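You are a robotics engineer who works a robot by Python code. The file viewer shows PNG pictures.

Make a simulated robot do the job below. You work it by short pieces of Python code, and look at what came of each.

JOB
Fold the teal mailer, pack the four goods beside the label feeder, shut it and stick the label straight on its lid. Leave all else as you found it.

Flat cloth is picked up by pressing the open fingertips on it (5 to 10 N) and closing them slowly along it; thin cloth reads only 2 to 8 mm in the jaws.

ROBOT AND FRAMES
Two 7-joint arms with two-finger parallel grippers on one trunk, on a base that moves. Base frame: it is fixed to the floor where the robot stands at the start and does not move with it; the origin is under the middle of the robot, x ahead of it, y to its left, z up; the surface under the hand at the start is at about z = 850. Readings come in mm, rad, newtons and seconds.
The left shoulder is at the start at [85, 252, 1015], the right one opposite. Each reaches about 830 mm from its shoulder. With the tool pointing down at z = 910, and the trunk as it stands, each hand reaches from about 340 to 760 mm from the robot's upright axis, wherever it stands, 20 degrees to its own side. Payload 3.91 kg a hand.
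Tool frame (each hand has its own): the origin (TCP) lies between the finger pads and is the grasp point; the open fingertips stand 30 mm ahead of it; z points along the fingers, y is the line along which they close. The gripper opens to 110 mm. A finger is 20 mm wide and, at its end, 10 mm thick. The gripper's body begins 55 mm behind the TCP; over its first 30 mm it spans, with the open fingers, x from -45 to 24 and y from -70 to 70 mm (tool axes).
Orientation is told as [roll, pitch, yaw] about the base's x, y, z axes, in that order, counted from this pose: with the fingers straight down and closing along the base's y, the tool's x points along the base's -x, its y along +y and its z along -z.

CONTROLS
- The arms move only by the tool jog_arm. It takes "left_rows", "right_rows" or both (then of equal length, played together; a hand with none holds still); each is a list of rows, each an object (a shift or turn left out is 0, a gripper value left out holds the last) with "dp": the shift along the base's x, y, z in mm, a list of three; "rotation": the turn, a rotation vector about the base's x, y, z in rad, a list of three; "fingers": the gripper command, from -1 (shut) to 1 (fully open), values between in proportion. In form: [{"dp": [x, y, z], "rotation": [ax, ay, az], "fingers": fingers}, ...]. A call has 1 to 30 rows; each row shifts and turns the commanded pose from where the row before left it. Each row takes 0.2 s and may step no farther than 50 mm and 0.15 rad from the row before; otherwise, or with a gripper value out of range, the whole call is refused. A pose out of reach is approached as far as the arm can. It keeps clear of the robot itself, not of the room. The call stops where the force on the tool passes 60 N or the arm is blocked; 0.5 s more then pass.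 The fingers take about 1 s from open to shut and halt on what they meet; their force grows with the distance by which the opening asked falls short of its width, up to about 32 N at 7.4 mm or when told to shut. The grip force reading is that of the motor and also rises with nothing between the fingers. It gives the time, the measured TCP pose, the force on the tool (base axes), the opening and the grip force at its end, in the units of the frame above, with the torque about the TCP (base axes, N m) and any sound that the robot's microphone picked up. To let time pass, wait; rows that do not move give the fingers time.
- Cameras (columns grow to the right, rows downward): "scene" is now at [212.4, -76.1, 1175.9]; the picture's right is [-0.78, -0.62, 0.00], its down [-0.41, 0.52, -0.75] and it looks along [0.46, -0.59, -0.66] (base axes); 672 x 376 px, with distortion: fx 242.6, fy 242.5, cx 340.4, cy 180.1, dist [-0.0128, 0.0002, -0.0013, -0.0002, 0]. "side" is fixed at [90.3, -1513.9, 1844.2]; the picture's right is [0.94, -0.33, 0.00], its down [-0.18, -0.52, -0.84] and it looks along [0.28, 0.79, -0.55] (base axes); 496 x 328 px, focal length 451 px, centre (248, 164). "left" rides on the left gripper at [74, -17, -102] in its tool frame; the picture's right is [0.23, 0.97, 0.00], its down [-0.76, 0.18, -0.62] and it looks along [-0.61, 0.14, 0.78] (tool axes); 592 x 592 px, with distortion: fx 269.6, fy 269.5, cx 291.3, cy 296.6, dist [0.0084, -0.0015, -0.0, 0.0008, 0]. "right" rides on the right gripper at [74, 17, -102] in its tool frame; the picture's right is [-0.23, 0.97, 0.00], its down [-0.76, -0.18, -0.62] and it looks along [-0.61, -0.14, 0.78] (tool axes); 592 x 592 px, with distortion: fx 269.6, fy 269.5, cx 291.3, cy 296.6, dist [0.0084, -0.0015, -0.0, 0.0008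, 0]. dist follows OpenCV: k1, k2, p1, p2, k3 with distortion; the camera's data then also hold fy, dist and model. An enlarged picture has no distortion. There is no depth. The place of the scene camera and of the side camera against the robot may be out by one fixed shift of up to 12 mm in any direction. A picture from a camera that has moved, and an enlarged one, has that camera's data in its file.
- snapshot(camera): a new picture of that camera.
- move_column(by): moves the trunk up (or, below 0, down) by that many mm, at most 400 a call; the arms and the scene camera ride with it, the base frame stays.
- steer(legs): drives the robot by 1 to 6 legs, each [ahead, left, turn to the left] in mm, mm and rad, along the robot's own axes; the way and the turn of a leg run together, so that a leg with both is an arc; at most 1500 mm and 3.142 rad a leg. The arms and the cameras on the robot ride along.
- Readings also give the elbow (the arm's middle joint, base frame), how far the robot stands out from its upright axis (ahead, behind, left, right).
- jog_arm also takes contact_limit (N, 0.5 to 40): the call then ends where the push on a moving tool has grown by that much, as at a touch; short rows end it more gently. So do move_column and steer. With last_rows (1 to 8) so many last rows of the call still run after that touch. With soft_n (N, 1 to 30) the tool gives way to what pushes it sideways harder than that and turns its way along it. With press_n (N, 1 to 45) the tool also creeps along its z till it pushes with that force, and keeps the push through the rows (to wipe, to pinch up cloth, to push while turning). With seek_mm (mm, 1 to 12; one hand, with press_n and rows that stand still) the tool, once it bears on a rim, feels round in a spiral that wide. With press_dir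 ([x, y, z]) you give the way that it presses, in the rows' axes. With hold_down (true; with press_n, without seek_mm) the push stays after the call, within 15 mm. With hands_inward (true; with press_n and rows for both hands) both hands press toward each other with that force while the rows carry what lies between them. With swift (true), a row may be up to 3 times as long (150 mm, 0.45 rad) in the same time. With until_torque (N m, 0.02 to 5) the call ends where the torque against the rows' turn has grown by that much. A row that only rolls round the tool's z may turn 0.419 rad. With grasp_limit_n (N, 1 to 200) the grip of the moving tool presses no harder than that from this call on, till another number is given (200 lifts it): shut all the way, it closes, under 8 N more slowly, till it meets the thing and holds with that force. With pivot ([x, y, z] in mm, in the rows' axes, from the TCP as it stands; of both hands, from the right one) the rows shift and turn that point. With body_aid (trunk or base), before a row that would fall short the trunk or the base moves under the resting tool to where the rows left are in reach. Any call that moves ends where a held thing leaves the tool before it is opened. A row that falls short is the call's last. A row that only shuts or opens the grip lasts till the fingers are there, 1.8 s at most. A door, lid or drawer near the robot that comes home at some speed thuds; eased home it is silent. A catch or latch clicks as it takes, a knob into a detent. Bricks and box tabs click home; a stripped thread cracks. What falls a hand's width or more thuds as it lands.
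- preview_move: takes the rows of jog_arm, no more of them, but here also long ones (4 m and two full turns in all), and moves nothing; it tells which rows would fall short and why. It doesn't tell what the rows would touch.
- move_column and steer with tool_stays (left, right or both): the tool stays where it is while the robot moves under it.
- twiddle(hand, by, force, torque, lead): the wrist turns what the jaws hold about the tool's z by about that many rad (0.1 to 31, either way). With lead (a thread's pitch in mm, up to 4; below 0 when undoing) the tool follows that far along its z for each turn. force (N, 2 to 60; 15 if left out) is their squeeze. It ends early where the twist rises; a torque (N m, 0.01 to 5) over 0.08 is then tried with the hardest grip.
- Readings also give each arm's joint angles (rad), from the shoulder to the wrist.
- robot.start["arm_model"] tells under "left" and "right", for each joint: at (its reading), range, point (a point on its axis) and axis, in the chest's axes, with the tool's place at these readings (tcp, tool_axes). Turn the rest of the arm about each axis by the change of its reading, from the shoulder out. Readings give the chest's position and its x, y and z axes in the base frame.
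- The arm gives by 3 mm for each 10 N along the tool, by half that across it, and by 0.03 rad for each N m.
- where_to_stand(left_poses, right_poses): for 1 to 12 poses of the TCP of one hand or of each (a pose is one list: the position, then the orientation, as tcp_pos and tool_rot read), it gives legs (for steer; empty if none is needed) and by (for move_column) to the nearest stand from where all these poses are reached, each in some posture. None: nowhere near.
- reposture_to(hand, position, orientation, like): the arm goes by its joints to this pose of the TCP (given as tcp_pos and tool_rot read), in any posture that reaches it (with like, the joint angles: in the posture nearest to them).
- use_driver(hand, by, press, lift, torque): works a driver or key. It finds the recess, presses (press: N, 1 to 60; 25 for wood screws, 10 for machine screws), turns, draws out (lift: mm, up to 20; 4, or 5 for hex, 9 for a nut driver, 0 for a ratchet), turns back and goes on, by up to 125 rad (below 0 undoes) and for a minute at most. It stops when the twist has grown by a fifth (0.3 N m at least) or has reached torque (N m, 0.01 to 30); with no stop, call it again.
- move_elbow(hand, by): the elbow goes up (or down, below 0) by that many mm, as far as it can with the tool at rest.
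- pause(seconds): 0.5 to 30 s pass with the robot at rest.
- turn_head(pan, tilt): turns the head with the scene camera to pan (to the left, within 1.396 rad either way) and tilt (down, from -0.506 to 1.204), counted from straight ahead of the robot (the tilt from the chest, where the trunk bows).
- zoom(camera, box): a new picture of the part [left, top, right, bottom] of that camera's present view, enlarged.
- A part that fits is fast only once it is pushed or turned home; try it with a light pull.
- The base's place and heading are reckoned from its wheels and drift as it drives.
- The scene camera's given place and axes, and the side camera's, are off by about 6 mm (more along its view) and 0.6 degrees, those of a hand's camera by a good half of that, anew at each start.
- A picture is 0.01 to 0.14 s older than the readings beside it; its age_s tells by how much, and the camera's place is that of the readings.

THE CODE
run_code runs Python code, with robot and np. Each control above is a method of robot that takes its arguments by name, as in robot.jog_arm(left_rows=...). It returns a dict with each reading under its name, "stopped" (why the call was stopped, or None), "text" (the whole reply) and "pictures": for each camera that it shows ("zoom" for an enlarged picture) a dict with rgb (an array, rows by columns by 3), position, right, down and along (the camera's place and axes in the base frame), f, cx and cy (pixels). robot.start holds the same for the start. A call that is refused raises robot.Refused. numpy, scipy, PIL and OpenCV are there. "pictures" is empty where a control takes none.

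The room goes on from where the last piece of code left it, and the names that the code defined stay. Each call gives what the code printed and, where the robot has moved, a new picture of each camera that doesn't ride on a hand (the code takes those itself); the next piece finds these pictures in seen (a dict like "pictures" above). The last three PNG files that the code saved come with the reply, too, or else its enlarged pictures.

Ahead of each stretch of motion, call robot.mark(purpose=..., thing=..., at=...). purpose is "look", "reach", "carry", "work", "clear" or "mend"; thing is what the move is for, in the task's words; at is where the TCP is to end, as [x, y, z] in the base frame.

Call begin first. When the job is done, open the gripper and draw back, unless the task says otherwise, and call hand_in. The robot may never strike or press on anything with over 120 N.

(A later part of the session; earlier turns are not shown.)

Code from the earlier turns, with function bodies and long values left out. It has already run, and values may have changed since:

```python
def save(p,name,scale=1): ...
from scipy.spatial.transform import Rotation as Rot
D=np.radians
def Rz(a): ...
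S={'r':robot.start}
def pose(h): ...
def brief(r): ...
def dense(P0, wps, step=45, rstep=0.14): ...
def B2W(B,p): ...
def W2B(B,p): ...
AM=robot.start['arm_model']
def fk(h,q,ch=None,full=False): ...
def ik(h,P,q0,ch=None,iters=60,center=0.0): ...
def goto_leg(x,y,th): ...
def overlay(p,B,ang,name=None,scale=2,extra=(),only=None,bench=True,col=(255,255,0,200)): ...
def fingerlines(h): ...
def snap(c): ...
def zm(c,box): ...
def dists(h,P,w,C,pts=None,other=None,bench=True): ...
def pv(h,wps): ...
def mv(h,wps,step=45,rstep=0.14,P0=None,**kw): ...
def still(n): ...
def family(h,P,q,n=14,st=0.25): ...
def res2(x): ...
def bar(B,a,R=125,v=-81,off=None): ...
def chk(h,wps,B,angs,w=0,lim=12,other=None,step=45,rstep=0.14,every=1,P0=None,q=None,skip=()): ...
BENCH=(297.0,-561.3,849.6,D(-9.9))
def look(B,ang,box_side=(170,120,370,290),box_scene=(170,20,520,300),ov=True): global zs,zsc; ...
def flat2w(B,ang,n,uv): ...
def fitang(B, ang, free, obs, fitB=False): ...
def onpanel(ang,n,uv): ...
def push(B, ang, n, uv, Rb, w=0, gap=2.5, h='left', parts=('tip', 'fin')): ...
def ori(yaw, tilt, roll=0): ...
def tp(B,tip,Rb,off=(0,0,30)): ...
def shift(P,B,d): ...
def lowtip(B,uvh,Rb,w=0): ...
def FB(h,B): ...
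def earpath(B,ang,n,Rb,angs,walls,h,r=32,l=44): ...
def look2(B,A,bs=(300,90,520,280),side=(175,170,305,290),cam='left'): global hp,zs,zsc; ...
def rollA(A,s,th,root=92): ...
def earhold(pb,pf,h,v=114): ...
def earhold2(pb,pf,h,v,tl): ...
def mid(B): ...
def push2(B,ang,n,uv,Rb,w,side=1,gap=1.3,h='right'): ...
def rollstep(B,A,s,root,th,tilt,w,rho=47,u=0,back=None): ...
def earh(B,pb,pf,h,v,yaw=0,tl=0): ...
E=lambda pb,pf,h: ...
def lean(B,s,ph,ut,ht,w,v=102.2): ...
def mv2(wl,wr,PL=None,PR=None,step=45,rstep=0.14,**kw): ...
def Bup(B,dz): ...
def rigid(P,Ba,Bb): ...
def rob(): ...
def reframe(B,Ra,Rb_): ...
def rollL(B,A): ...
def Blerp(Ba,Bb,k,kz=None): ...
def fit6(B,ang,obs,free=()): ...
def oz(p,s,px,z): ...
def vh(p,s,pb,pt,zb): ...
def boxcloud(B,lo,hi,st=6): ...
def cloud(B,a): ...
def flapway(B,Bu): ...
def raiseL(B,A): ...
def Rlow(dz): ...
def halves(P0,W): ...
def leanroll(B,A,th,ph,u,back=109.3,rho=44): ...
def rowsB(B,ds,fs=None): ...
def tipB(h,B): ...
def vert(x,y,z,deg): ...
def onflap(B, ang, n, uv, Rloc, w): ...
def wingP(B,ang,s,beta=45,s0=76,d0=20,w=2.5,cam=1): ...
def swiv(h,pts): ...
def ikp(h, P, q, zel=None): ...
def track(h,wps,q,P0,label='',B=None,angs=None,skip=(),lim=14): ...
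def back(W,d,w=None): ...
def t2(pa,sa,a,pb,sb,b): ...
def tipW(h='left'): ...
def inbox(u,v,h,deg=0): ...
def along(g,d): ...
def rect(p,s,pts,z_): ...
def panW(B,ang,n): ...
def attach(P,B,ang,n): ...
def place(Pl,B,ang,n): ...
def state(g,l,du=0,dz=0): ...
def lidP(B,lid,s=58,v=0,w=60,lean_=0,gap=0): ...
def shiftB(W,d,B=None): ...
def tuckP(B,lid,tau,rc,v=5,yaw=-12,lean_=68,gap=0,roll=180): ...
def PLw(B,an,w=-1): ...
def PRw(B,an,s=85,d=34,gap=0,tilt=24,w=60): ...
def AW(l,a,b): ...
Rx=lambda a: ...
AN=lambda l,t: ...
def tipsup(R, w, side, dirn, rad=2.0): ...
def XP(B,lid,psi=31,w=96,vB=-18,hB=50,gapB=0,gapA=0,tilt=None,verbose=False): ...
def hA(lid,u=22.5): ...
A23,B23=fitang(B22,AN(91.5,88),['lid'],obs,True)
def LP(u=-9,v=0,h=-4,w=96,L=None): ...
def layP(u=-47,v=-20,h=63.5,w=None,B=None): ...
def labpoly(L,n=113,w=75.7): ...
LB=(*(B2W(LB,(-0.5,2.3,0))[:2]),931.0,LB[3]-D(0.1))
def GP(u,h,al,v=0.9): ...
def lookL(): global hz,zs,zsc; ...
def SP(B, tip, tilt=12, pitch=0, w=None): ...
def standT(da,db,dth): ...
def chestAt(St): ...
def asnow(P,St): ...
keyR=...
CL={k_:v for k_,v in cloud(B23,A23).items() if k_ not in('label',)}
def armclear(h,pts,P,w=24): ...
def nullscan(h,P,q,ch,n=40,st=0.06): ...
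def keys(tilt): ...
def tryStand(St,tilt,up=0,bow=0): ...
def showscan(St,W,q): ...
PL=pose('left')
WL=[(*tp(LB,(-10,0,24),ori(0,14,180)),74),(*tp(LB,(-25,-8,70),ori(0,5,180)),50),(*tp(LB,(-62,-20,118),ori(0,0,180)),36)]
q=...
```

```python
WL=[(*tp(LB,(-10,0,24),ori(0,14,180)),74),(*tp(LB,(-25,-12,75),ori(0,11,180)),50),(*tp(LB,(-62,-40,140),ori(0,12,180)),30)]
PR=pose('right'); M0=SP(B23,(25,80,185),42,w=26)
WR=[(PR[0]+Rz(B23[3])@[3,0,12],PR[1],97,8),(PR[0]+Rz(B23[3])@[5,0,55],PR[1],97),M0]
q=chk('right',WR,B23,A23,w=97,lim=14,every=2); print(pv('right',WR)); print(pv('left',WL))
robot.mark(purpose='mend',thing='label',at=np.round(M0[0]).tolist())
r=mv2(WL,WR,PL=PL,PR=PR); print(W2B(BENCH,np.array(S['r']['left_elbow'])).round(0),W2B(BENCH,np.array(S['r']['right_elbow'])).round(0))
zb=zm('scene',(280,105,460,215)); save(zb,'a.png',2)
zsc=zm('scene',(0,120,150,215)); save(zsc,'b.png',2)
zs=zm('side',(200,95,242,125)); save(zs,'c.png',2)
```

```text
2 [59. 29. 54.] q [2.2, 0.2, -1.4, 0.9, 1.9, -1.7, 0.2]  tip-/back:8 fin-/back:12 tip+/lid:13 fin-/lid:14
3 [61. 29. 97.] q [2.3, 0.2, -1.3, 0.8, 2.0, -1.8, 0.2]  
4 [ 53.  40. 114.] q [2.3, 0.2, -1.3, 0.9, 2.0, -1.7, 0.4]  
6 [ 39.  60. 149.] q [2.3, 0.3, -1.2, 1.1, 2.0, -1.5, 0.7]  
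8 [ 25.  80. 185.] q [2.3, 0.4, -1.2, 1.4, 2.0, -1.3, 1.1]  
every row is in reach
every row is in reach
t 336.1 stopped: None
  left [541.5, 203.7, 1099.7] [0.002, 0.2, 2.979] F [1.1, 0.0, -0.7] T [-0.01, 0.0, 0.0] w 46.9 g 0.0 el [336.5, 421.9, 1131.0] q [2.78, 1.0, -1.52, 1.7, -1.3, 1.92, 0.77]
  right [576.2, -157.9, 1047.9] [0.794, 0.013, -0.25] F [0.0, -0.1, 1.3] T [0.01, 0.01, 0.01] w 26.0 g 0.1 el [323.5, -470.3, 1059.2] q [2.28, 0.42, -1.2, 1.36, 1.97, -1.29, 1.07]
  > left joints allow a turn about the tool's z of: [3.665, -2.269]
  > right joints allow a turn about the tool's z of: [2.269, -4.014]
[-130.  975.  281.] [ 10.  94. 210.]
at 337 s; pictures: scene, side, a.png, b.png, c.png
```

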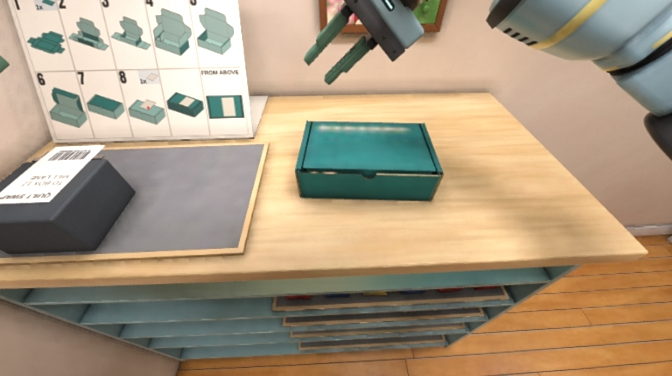

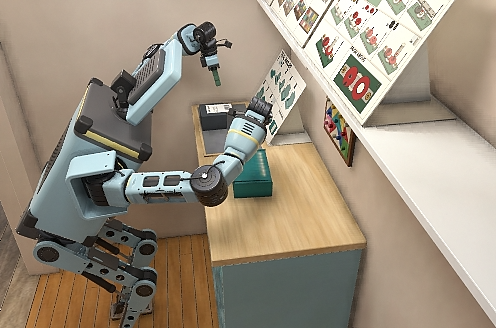

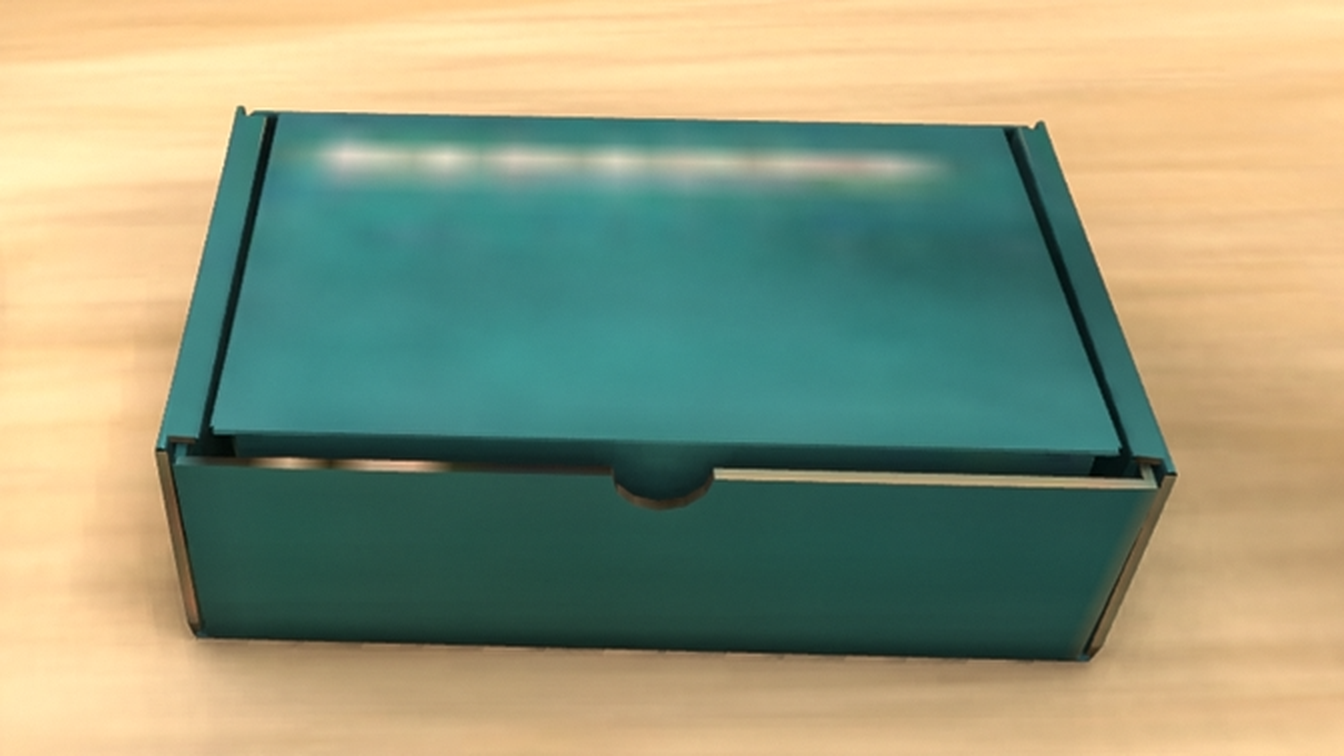

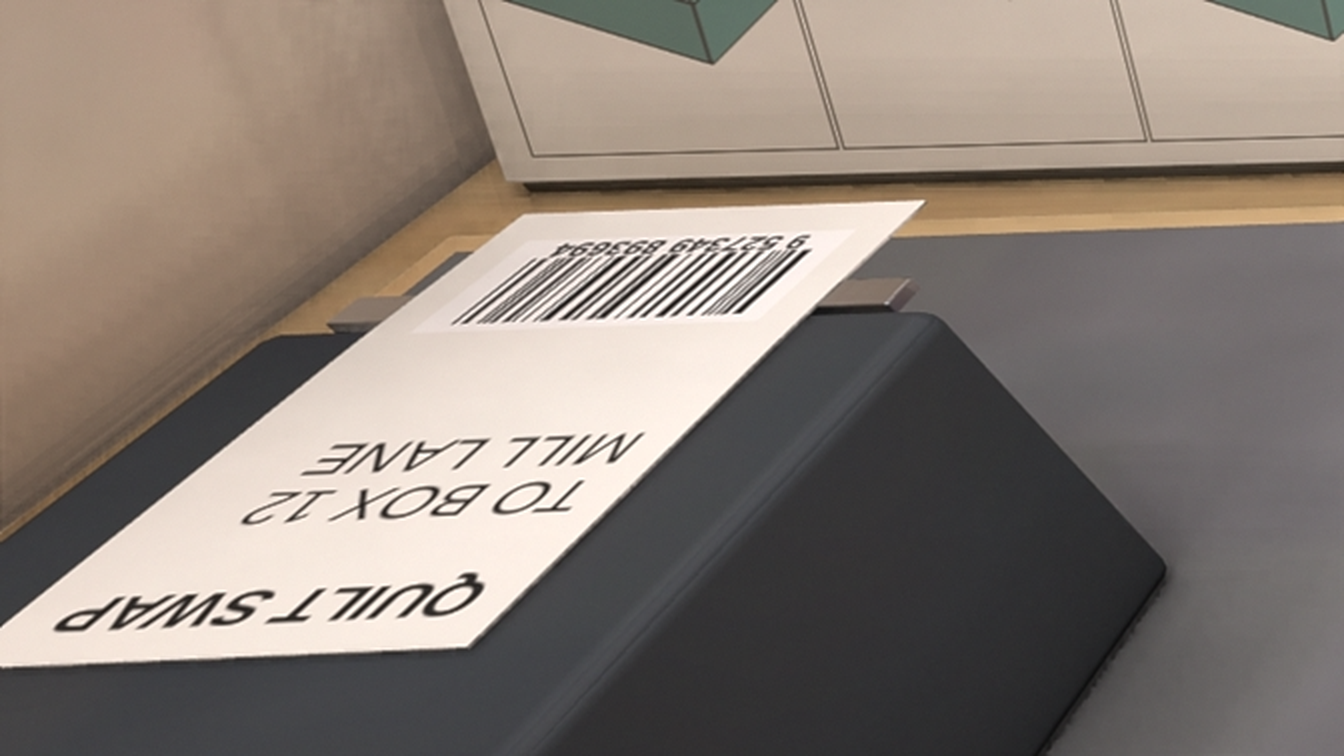

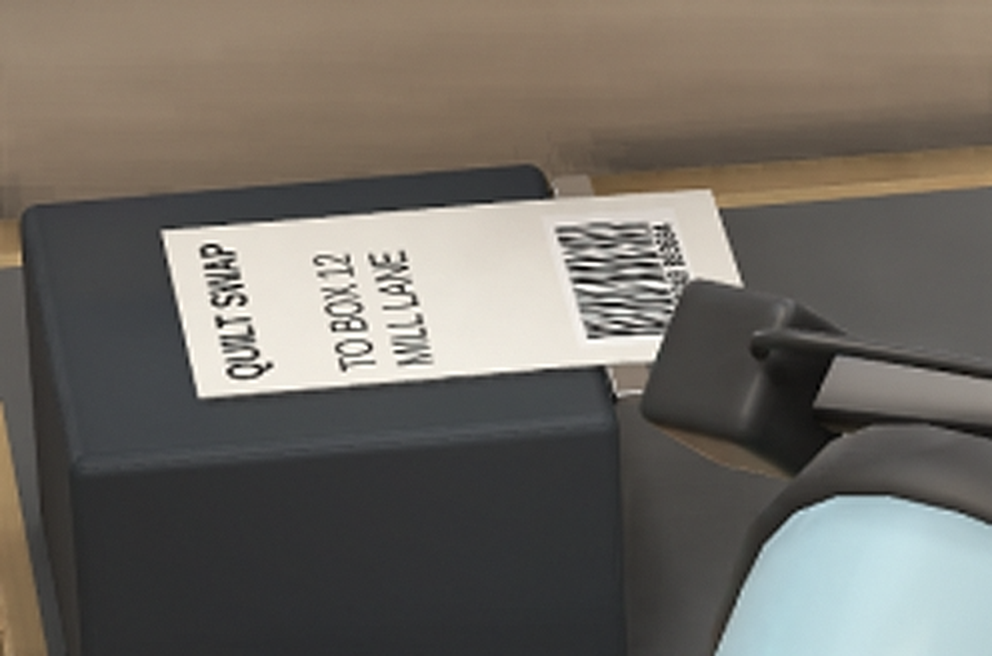

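```python
St=standT(112,12,0); leg=goto_leg(St[0],St[1],St[3]); print(leg)
robot.mark(purpose='reach',thing='label',at=np.round(keys(18)['pinch'][0]).tolist())
r=brief(robot.steer(legs=[leg],tool_stays='right')); print(W2B(BENCH,np.array(S['r']['left_elbow'])).round(0),W2B(BENCH,np.array(S['r']['right_elbow'])).round(0),rob(),S['r']['chest position'])
sc=snap('scene'); overlay(sc,B23,A23,'a.png',2,extra=[labpoly(LB)],only=('lid','front','sideL','sideR'))
hp=snap('left'); overlay(hp,None,None,'b.png',1.5,bench=False,extra=[labpoly(LB)])
hr=snap('right'); overlay(hr,B23,A23,'c.png',1.5,bench=False,extra=[labpoly(LB)],only=('lid','front','sideL','sideR'))
```

```text
[111.94845761884869, 12.471681392692684, 0.0]
t 339.7 stopped: None
  left [656.1, 198.6, 1100.9] [0.002, 0.202, 2.979] F [-0.3, -0.4, 0.3] T [0.01, 0.0, -0.01] w 29.6 g 0.1 el [450.3, 412.8, 1130.7] q [2.78, 1.0, -1.52, 1.7, -1.3, 1.92, 0.77]
  right [579.0, -159.2, 1047.7] [0.799, 0.01, -0.244] F [-0.8, -0.7, 0.1] T [0.0, 0.03, -0.03] w 26.0 g 0.0 el [397.2, -534.0, 1060.5] q [2.3, 0.63, -1.21, 1.86, 1.96, -1.17, 1.37]
[-16. 986. 281.] [ 94.  44. 211.] (116.2, -50.5, 0, -0.174) [179.3, -61.4, 1026.4]
at 340 s; pictures: scene, side, a.png, b.png, c.png
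```

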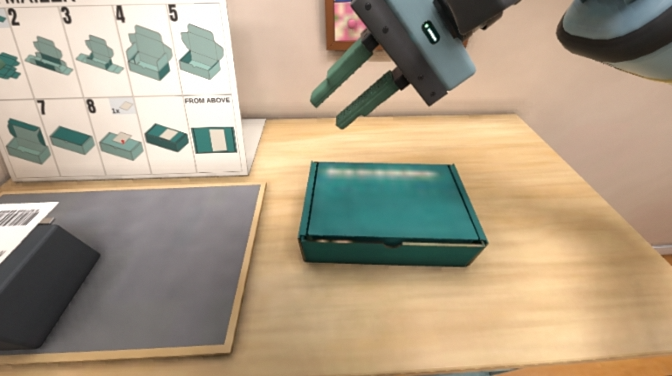

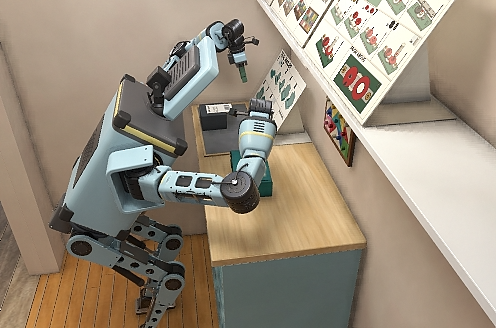

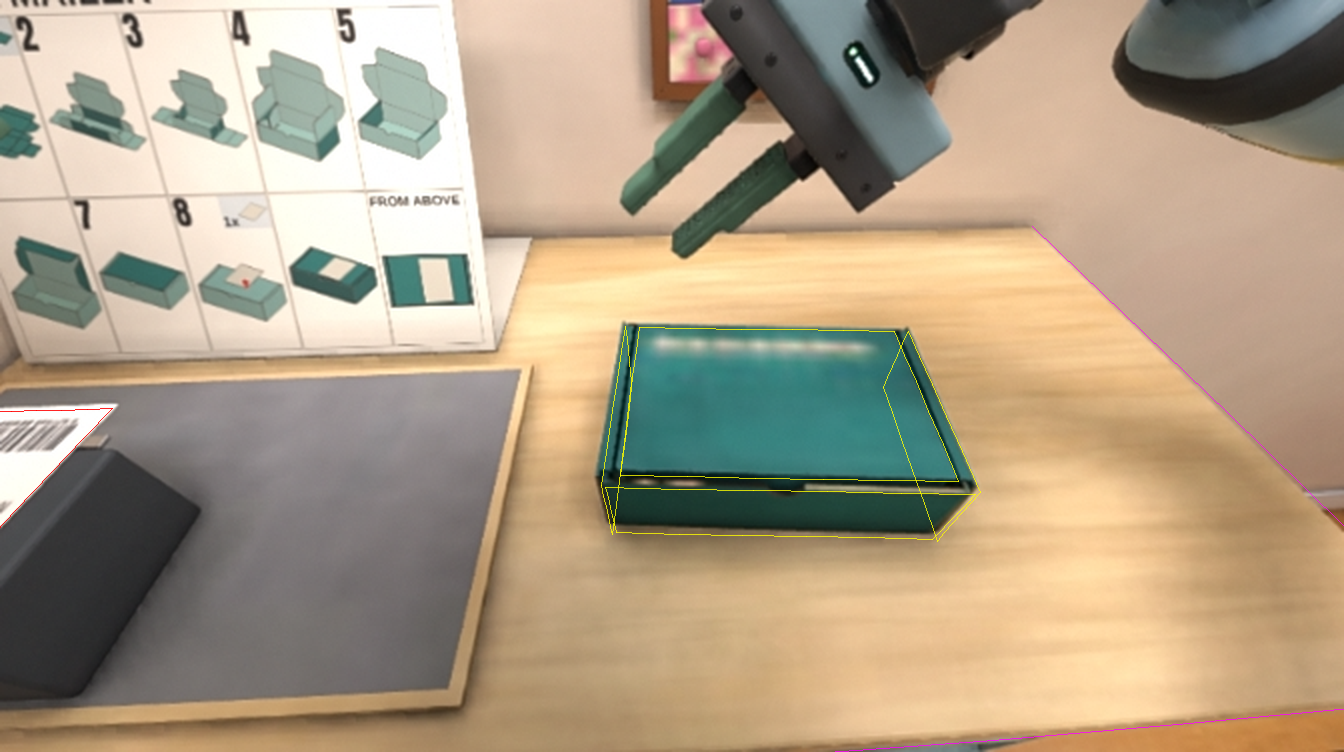

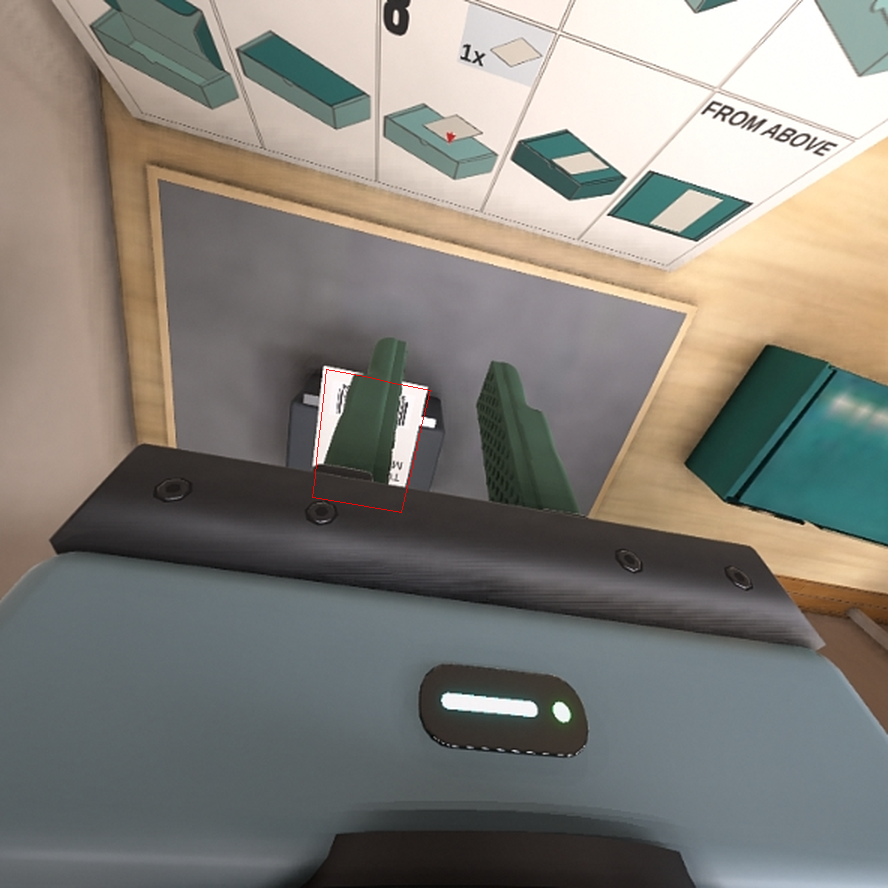

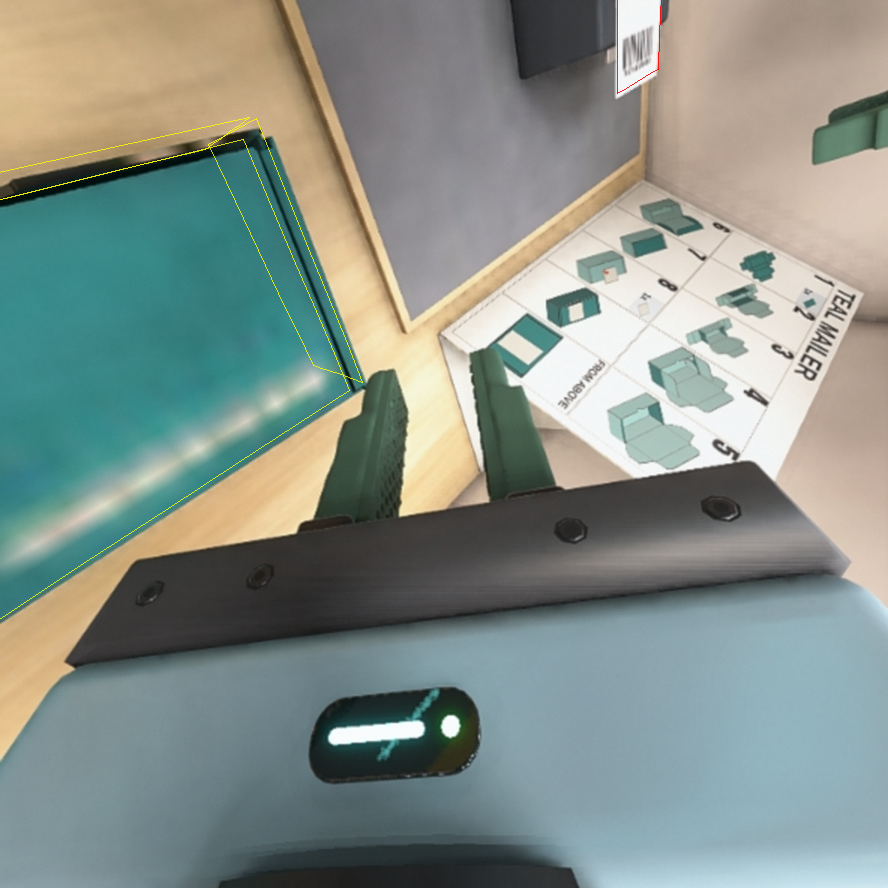

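```python
LB=(*(B2W(LB,(3.0,0.5,0))[:2]),LB[2],LB[3]); B24=(*(B2W(B23,(3.5,1.0,0))[:2]),B23[2],B23[3])
CL={k_:v for k_,v in cloud(B24,A23).items() if k_ not in('label',)}
T=18
def onaxis(d,u=-8,h0=1.5,v0=-5): return SP(LB,(u,v0-d*np.cos(D(T)),h0+d*np.sin(D(T))),T,w=26)
W1=SP(LB,(-4,-150,62),24,w=26); W2=onaxis(52)
def sim(wps,q=None,P0=None,h='right',every=1):
    q=np.array(S['r'][h+'_joint angles']) if q is None else q; P0=P0 or pose(h)
    for i,P in enumerate(dense(P0,wps)):
        q,e,pts=ik(h,P[:2],q); c=armclear(h,pts,P)
        if i%every==0: print(i,W2B(BENCH,P[0]+P[1]@[0,0,30]).round(0),round(e),q.round(2).tolist(),'el',W2B(BENCH,pts[3]).round(0),round(c[0]),c[1])
    return q
q=sim([W1,W2,onaxis(0)]); print(pv('right',[W1,W2,onaxis(0),SP(LB,(-20,-5,50),15,25)]))
```

```text
0 [203. 511. 170.] 0 [2.27, 0.56, -1.22, 1.88, 1.91, -1.06, 1.42] el [109.  68. 201.] 138 fore/sideR
1 [197. 555. 163.] 0 [2.24, 0.47, -1.25, 1.87, 1.84, -0.95, 1.46] el [122.  94. 193.] 115 fore/sideR
2 [190. 599. 157.] 0 [2.21, 0.38, -1.28, 1.85, 1.76, -0.85, 1.5] el [133. 123. 184.] 95 fore/sideR
3 [183. 643. 150.] 0 [2.18, 0.28, -1.3, 1.81, 1.68, -0.75, 1.53] el [141. 154. 173.] 79 fore/lid
4 [176. 687. 143.] 0 [2.15, 0.18, -1.33, 1.75, 1.6, -0.65, 1.54] el [146. 188. 161.] 59 elb/stripR
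5 [175. 719. 129.] 0 [2.11, 0.1, -1.36, 1.69, 1.54, -0.59, 1.56] el [148. 214. 150.] 40 elb/stripR
6 [173. 751. 114.] 0 [2.08, 0.02, -1.39, 1.62, 1.49, -0.53, 1.56] el [146. 241. 137.] 21 elb/stripR
7 [171. 783.  99.] 0 [2.04, -0.06, -1.42, 1.53, 1.46, -0.47, 1.53] el [142. 270. 124.] 3 elb/sideR
8 [171. 808.  91.] 0 [2.03, -0.14, -1.43, 1.44, 1.47, -0.46, 1.5] el [137. 294. 120.] -2 elb/wingR
9 [171. 832.  83.] 0 [2.01, -0.21, -1.43, 1.34, 1.49, -0.45, 1.44] el [129. 320. 116.] -6 elb/lid
every row is in reach
at 340 s; pictures: scene, side
```

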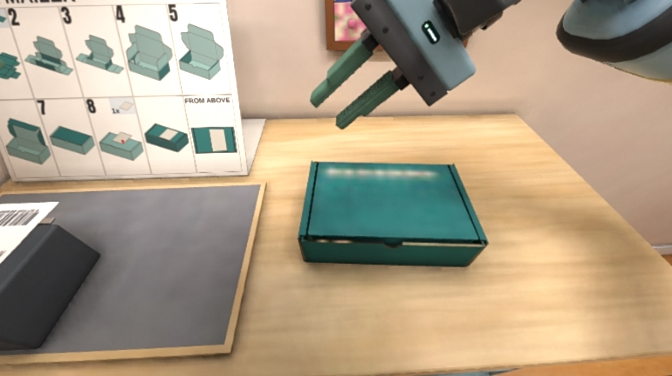

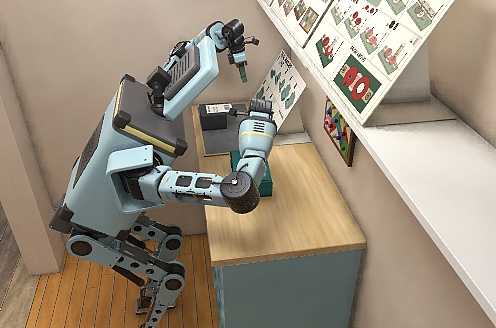

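```python
q0=np.array(S['r']['right_joint angles']); ns=nullscan('right',pose('right'),q0,None)
for dz in (70,95):
    x=min(ns,key=lambda x:abs(x[0]-(211+dz))); print('start',round(x[0]),x[2].round(2)); q=sim([W1,W2,onaxis(0),SP(LB,(-20,-5,50),15,25)],q=x[2],every=2)
```

```text
start 283 [ 2.62  0.68 -1.62  1.87  2.24 -0.93  1.21]
0 [203. 511. 170.] 0 [2.59, 0.6, -1.62, 1.88, 2.2, -0.8, 1.25] el [ 82.  57. 280.] 169 fore/sideR
2 [190. 599. 157.] 0 [2.53, 0.41, -1.65, 1.85, 2.11, -0.55, 1.32] el [112. 113. 271.] 137 fore/wingR
4 [176. 687. 143.] 0 [2.47, 0.2, -1.68, 1.75, 2.02, -0.32, 1.37] el [133. 182. 256.] 104 wrist/wingL
6 [173. 751. 114.] 0 [2.41, 0.02, -1.75, 1.62, 1.96, -0.17, 1.4] el [140. 241. 236.] 69 fore/lid
8 [171. 808.  91.] 0 [2.32, -0.14, -1.74, 1.44, 1.94, -0.15, 1.36] el [137. 295. 205.] 39 fore/stripL
10 [168. 832.  95.] 0 [2.39, -0.23, -1.81, 1.38, 1.89, -0.06, 1.39] el [127. 322. 223.] 49 fore/stripL
12 [162. 832. 119.] 0 [2.72, -0.32, -2.08, 1.45, 2.05, 0.27, 1.43] el [ 85. 350. 312.] 88 fore/sideL
start 308 [ 2.73  0.66 -1.76  1.87  2.35 -0.86  1.13]
0 [203. 511. 170.] 0 [2.7, 0.59, -1.75, 1.88, 2.33, -0.73, 1.16] el [ 72.  60. 305.] 177 fore/stripR
2 [190. 599. 157.] 0 [2.62, 0.4, -1.76, 1.85, 2.28, -0.47, 1.21] el [103. 117. 297.] 144 wrist/lid
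4 [176. 687. 143.] 0 [2.54, 0.19, -1.77, 1.75, 2.22, -0.25, 1.23] el [127. 185. 277.] 104 wrist/wingL
6 [173. 751. 114.] 0 [2.46, 0.01, -1.8, 1.62, 2.19, -0.13, 1.22] el [136. 245. 251.] 69 wrist/stripL
8 [171. 808.  91.] 0 [2.36, -0.15, -1.79, 1.44, 2.16, -0.11, 1.19] el [135. 298. 218.] 43 fore/sideL
10 [168. 832.  95.] 0 [2.41, -0.23, -1.84, 1.38, 2.13, -0.04, 1.19] el [125. 324. 230.] 51 fore/sideL
12 [162. 832. 119.] 0 [2.64, -0.28, -2.0, 1.45, 2.17, 0.18, 1.2] el [100. 338. 292.] 81 fore/sideL
at 340 s; pictures: none, as the robot has not moved
```

```python
r=brief(robot.move_elbow(hand='right',by=70)); print(W2B(BENCH,np.array(S['r']['right_elbow'])).round(0))
t=pv('right',[W1,W2,onaxis(0)]); print(t)
if 'every row' in t and S['r']['right_elbow'][2]-849.6>255:
    r=mv('right',[W1]); print(W2B(BENCH,np.array(S['r']['right_elbow'])).round(0)); tipB('right',LB)
    q=sim([W2,onaxis(0)],every=1)
    hr=snap('right'); overlay(hr,None,None,'c.png',1.5,bench=False,extra=[labpoly(LB)])
```

```text
t 340.9 stopped: None
  left [656.3, 198.8, 1100.7] [0.002, 0.202, 2.979] F [-0.8, 0.0, -0.7] T [0.02, 0.02, 0.01] w 29.6 g 0.0 el [453.3, 409.1, 1129.6] q [2.78, 1.0, -1.52, 1.7, -1.3, 1.92, 0.77]
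  right [579.3, -158.9, 1047.6] [0.799, 0.01, -0.244] F [0.0, 0.5, 0.1] T [0.0, -0.01, 0.01] w 26.0 g 0.0 el [372.2, -536.1, 1128.2] q [2.61, 0.67, -1.6, 1.86, 2.22, -0.94, 1.22]
[ 70.  38. 279.]
every row is in reach
t 342.3 stopped: None
  left [656.0, 198.1, 1099.1] [0.002, 0.202, 2.979] F [1.4, -0.5, 0.0] T [0.02, -0.01, 0.02] w 29.6 g 0.1 el [450.9, 412.0, 1129.9] q [2.77, 1.0, -1.52, 1.7, -1.3, 1.91, 0.77]
  right [585.1, 58.7, 1005.1] [1.144, 0.001, -0.157] F [1.0, -0.1, -1.2] T [-0.03, 0.04, -0.05] w 26.0 g 0.1 el [463.7, -406.7, 1097.9] q [2.44, 0.2, -1.66, 1.74, 1.98, -0.35, 1.39]
  > right joints allow a turn about the tool's z of: [2.269, -4.538]
[138. 181. 248.]
right tip [  -3.4 -149.7   61.7] palm edge [ -26.5 -227.2   96.9] F [ 1.   0.1 -1.2] T [-0.04  0.03 -0.05] w 26.0
0 [175. 719. 128.] 0 [2.42, 0.11, -1.69, 1.68, 1.95, -0.28, 1.41] el [139. 211. 240.] 84 wrist/sideL
1 [173. 751. 114.] 0 [2.39, 0.02, -1.72, 1.61, 1.92, -0.2, 1.42] el [141. 241. 230.] 67 fore/lid
2 [171. 783.  99.] 0 [2.34, -0.07, -1.74, 1.52, 1.89, -0.15, 1.42] el [140. 270. 214.] 47 fore/lid
3 [171. 808.  91.] 0 [2.3, -0.14, -1.72, 1.43, 1.89, -0.17, 1.39] el [137. 295. 200.] 37 fore/stripL
4 [171. 832.  83.] 0 [2.25, -0.21, -1.7, 1.33, 1.89, -0.2, 1.34] el [132. 319. 184.] 29 fore/sideL
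at 342 s; pictures: scene, side, c.png
```

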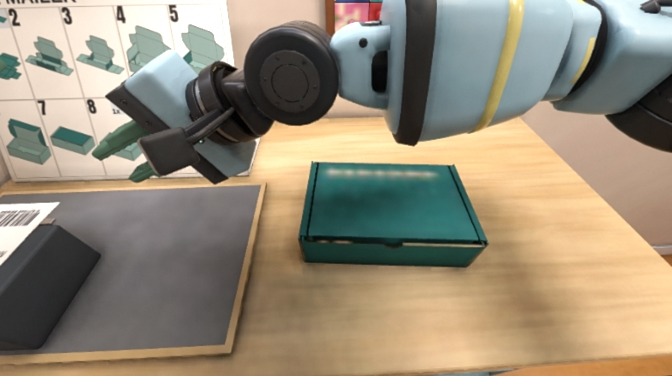

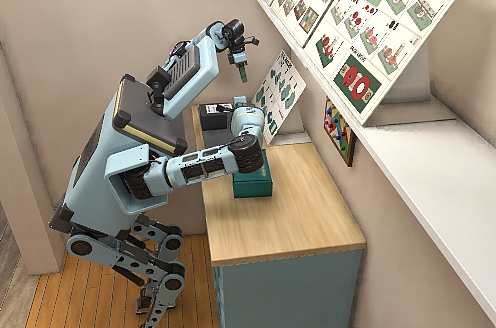

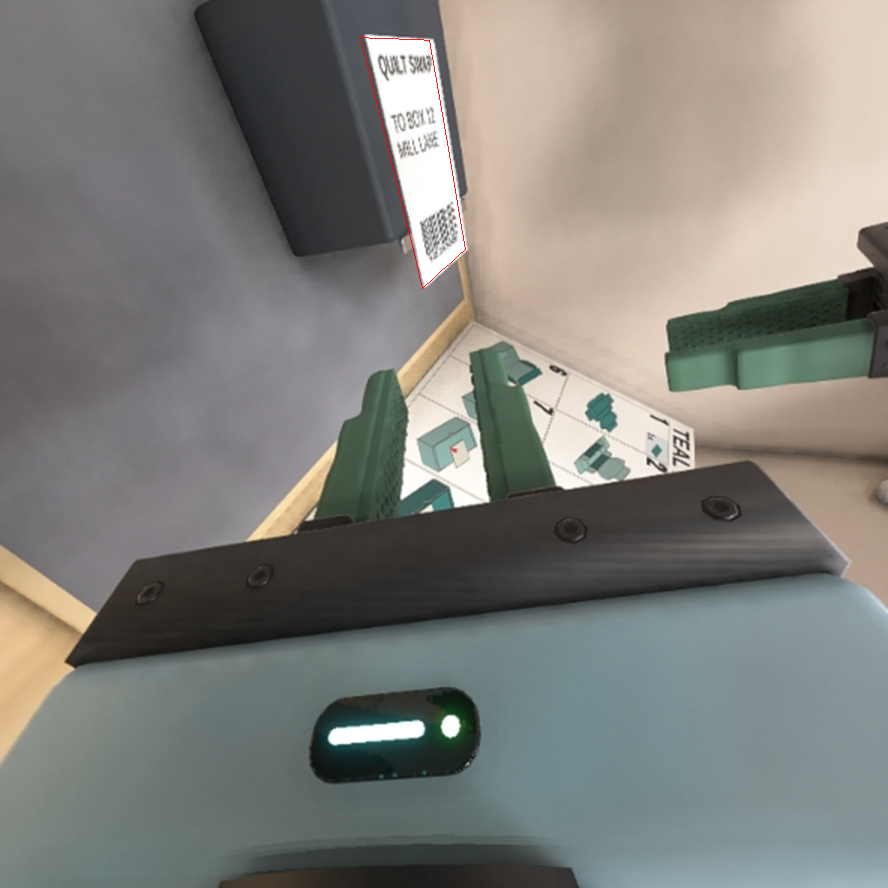

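```python
T=16.5
W2=SP(LB,(-7,-54,9),T,w=36)
r=mv('right',[(*W2,35)],P0=W1[:2]); print(W2B(BENCH,np.array(S['r']['right_elbow'])).round(0)); tipB('right',LB)
q=sim([SP(LB,(-8,-5,3),T,w=36)],every=1)
hr=zm('right',(200,90,400,290)); overlay(hr,None,None,'c.png',2,bench=False,extra=[labpoly(LB)]+fingerlines('right'))
hl=zm('left',(190,220,360,330)); overlay(hl,None,None,'b.png',1.5,bench=False,extra=[labpoly(LB)]+fingerlines('right'))
```

```text
t 343.7 stopped: None
  left [655.8, 197.7, 1099.4] [0.002, 0.202, 2.977] F [-1.0, -0.1, -0.3] T [0.0, -0.03, 0.04] w 29.6 g 0.1 el [450.9, 413.6, 1134.4] q [2.77, 1.0, -1.52, 1.71, -1.3, 1.91, 0.77]
  right [598.4, 152.0, 946.1] [1.278, 0.0, -0.167] F [-0.3, -0.5, -0.8] T [0.0, 0.0, 0.0] w 36.2 g 0.1 el [484.0, -318.0, 1051.9] q [2.3, -0.07, -1.75, 1.52, 1.87, -0.12, 1.4]
  > right joints allow a turn about the tool's z of: [2.443, -4.538]
[142. 272. 202.]
right tip [ -5.1 -54.1   6.4] palm edge [ -29.  -135.3   31. ] F [-0.2 -0.5 -0.8] T [0. 0. 0.] w 36.2
0 [172. 808.  86.] 0 [2.26, -0.14, -1.72, 1.43, 1.88, -0.15, 1.37] el [137. 293. 190.] 27 fore/sideL
1 [171. 832.  84.] 0 [2.22, -0.21, -1.68, 1.33, 1.88, -0.19, 1.32] el [132. 317. 177.] 24 fore/sideL
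at 344 s; pictures: scene, side, c.png, b.png
```

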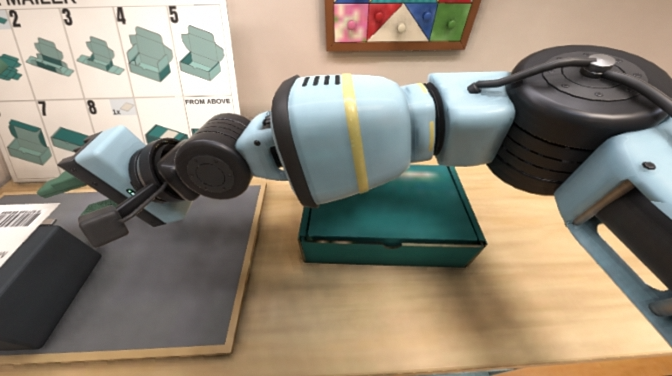

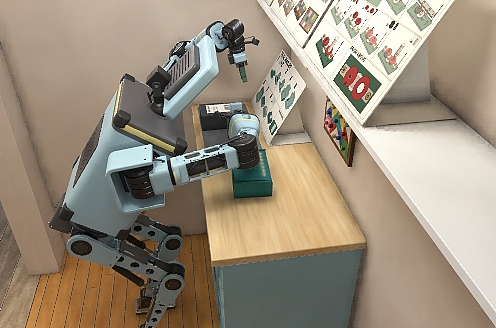

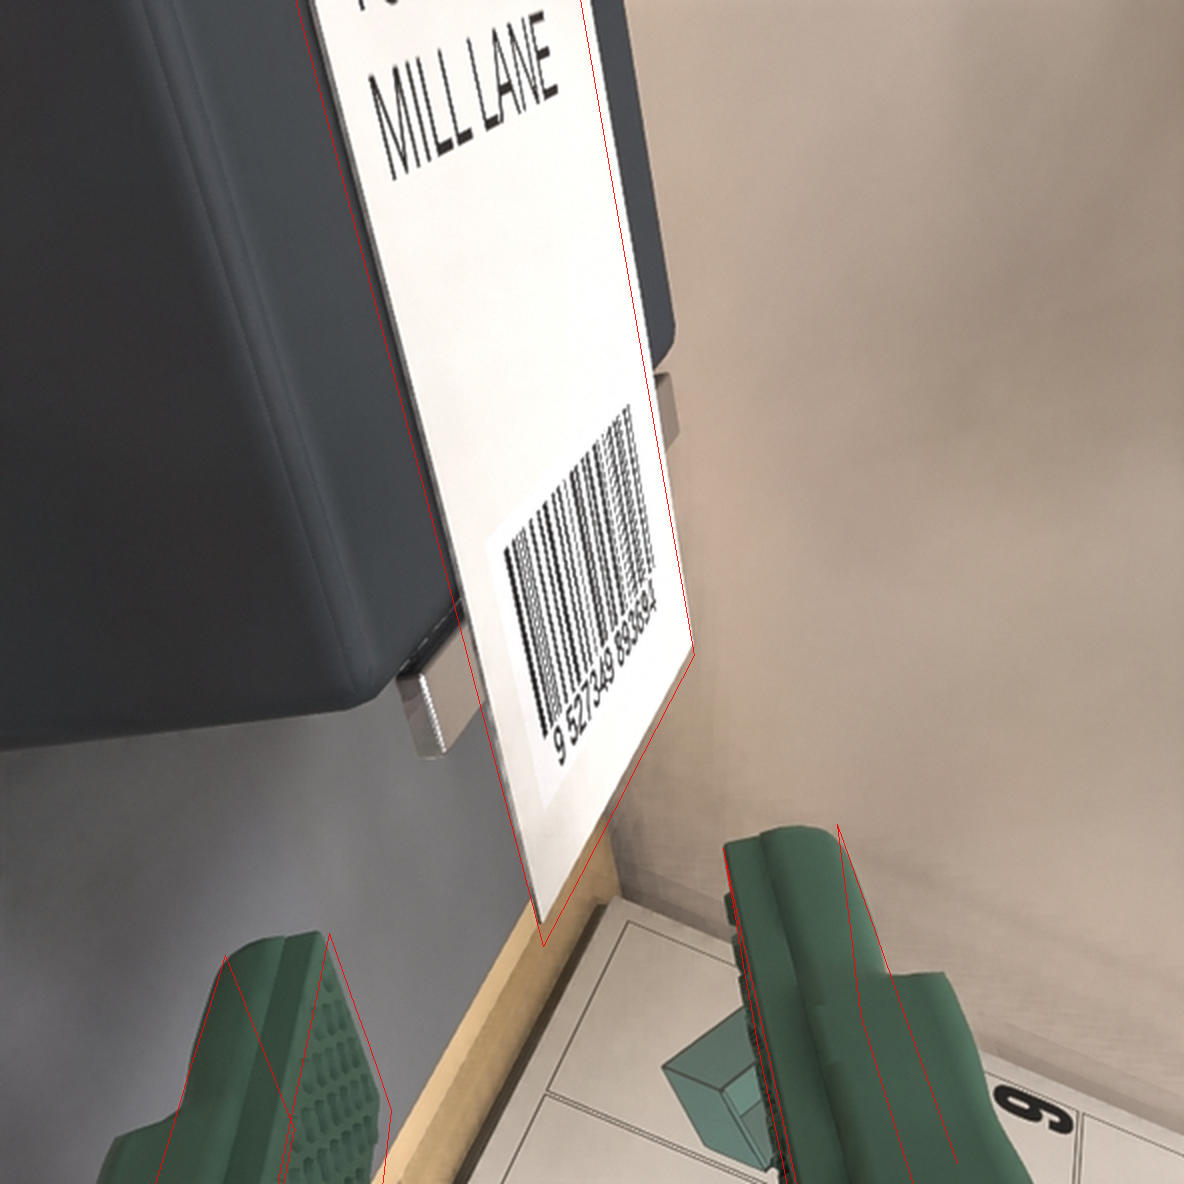

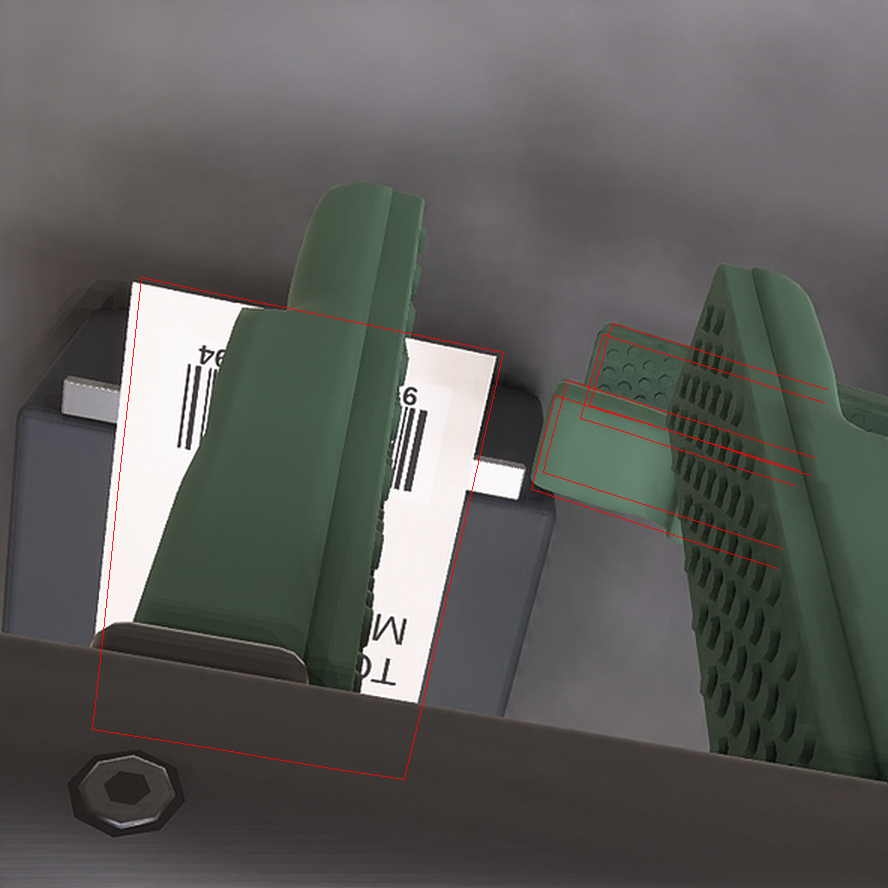

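```python
LB=(*(B2W(LB,(-1.0,0.8,0))[:2]),931.3,LB[3])
G=SP(LB,(-9.6,-8,3),T,w=36)
r=mv('right',[(*G,16)]); print(W2B(BENCH,np.array(S['r']['right_elbow'])).round(0)); tipB('right',LB)
hr=zm('right',(180,110,400,330)); overlay(hr,None,None,'c.png',1.5,bench=False,extra=[labpoly(LB)])
hl=zm('left',(190,220,360,330)); overlay(hl,None,None,'b.png',1.5,bench=False,extra=[labpoly(LB)])
```

```text
t 344.8 stopped: None
  left [655.8, 197.8, 1099.3] [0.002, 0.202, 2.977] F [-1.0, -0.6, -0.1] T [0.01, 0.02, 0.01] w 29.6 g 0.0 el [450.9, 413.6, 1134.4] q [2.77, 1.0, -1.52, 1.71, -1.3, 1.91, 0.77]
  right [599.8, 199.8, 944.2] [1.282, 0.002, -0.161] F [-0.5, -0.2, 0.0] T [0.03, -0.01, 0.01] w 36.2 g 0.0 el [482.3, -275.4, 1032.2] q [2.24, -0.2, -1.7, 1.36, 1.87, -0.16, 1.36]
  > right joints allow a turn about the tool's z of: [0.524, -4.363]
[133. 314. 183.]
right tip [-10.6  -7.4   4.4] palm edge [-33.9 -88.9  28.6] F [-0.5 -0.3  0. ] T [ 0.03 -0.01  0.01] w 36.2
at 345 s; pictures: scene, side, c.png, b.png
```

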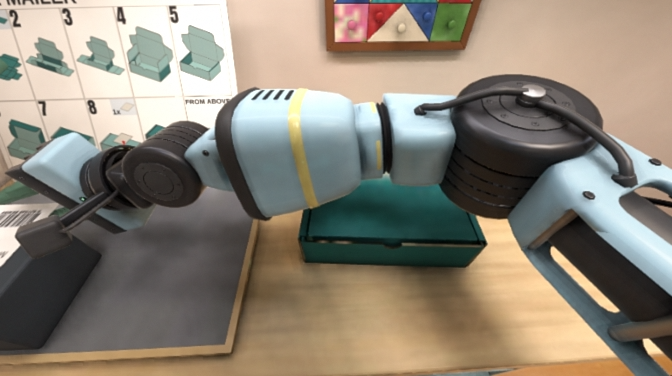

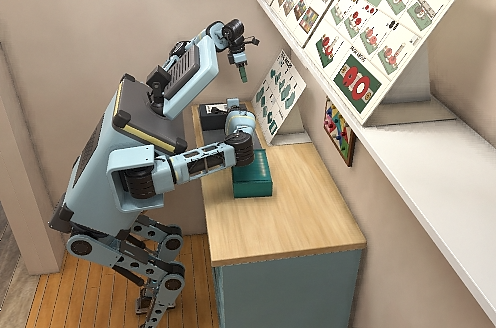

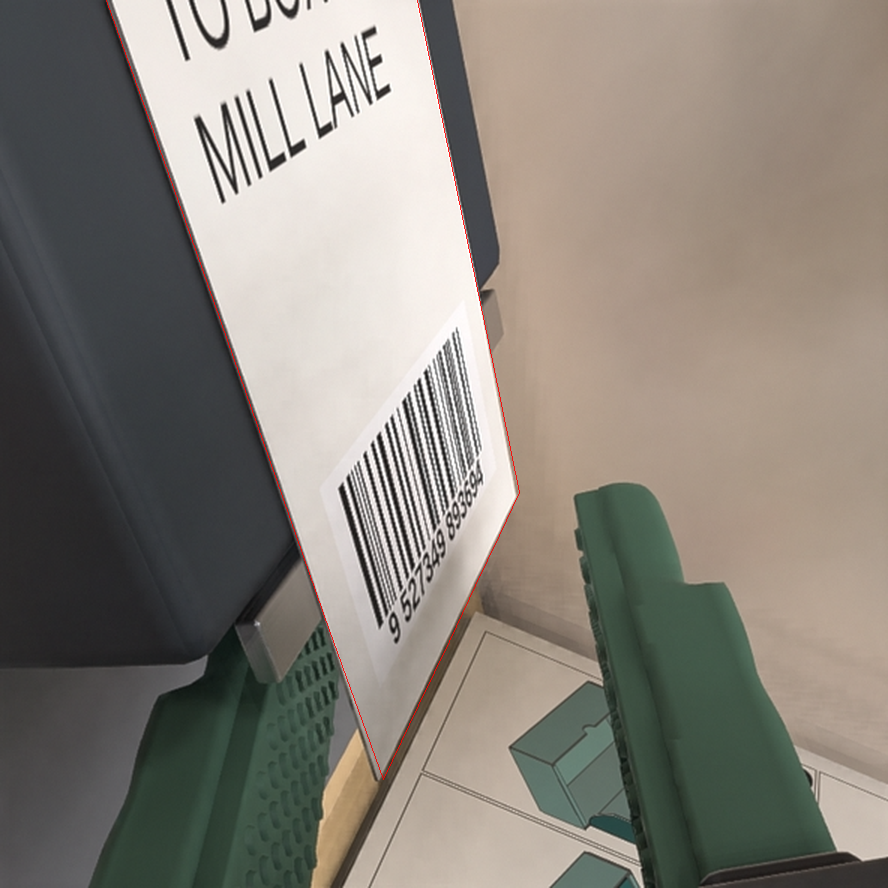

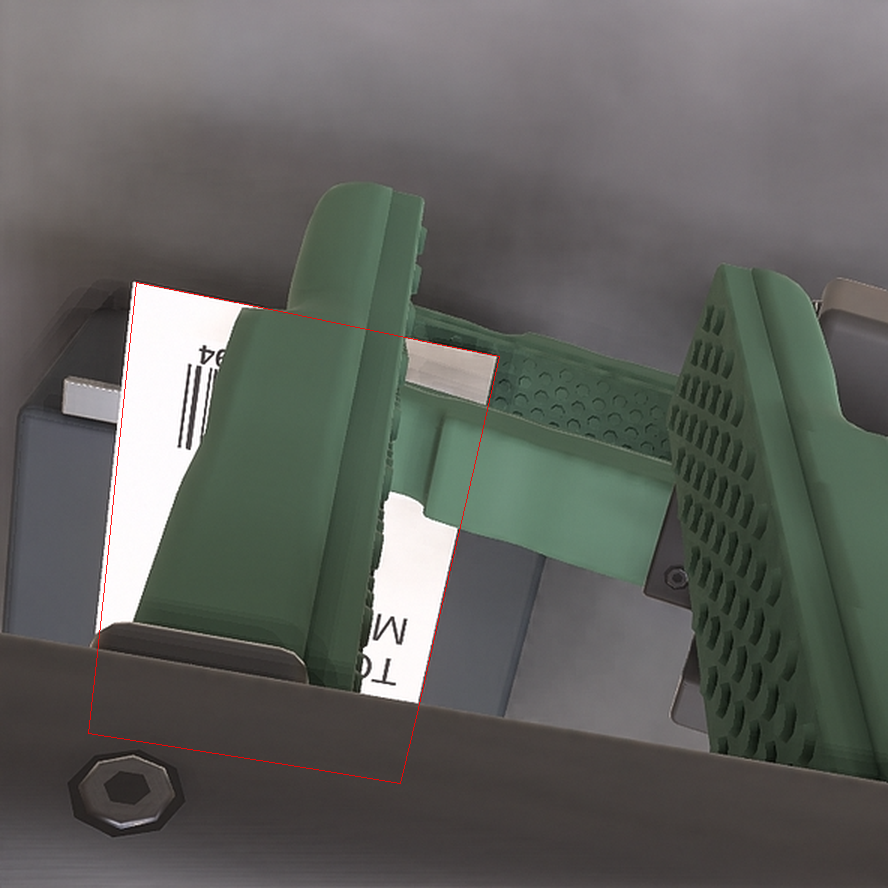

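```python
r=brief(robot.jog_arm(right_rows=[{'dp':[0,0,0],'fingers':-1}]+still(2),grasp_limit_n=22)); tipB('right',LB)
def lookR():
    global hr,hl,zs
    hr=zm('right',(150,0,450,300)); save(hr,'c.png',1.5)
    hl=zm('left',(170,200,380,340)); save(hl,'b.png',1.3)
    zs=zm('side',(195,85,255,130)); save(zs,'a.png',1.6)
lookR()
```

```text
t 346.5 stopped: None
  left [655.8, 198.0, 1099.3] [0.002, 0.202, 2.979] F [0.0, -1.1, -0.1] T [0.02, 0.04, 0.02] w 29.6 g 0.0 el [450.9, 413.6, 1134.4] q [2.77, 1.0, -1.52, 1.71, -1.3, 1.91, 0.77]
  right [600.0, 199.6, 944.4] [1.288, 0.002, -0.161] F [0.1, -0.4, -0.2] T [0.15, 0.01, 0.01] w 1.3 g 20.7 el [486.6, -274.8, 1032.6] q [2.24, -0.2, -1.7, 1.36, 1.87, -0.16, 1.36]
  > right joints allow a turn about the tool's z of: [0.524, -4.363]
right tip [-10.4  -7.5   4.7] palm edge [-33.7 -89.2  28.5] F [ 0.2 -0.4 -0.2] T [0.15 0.03 0.01] w 1.3
at 347 s; pictures: scene, side, c.png, b.png, a.png
```

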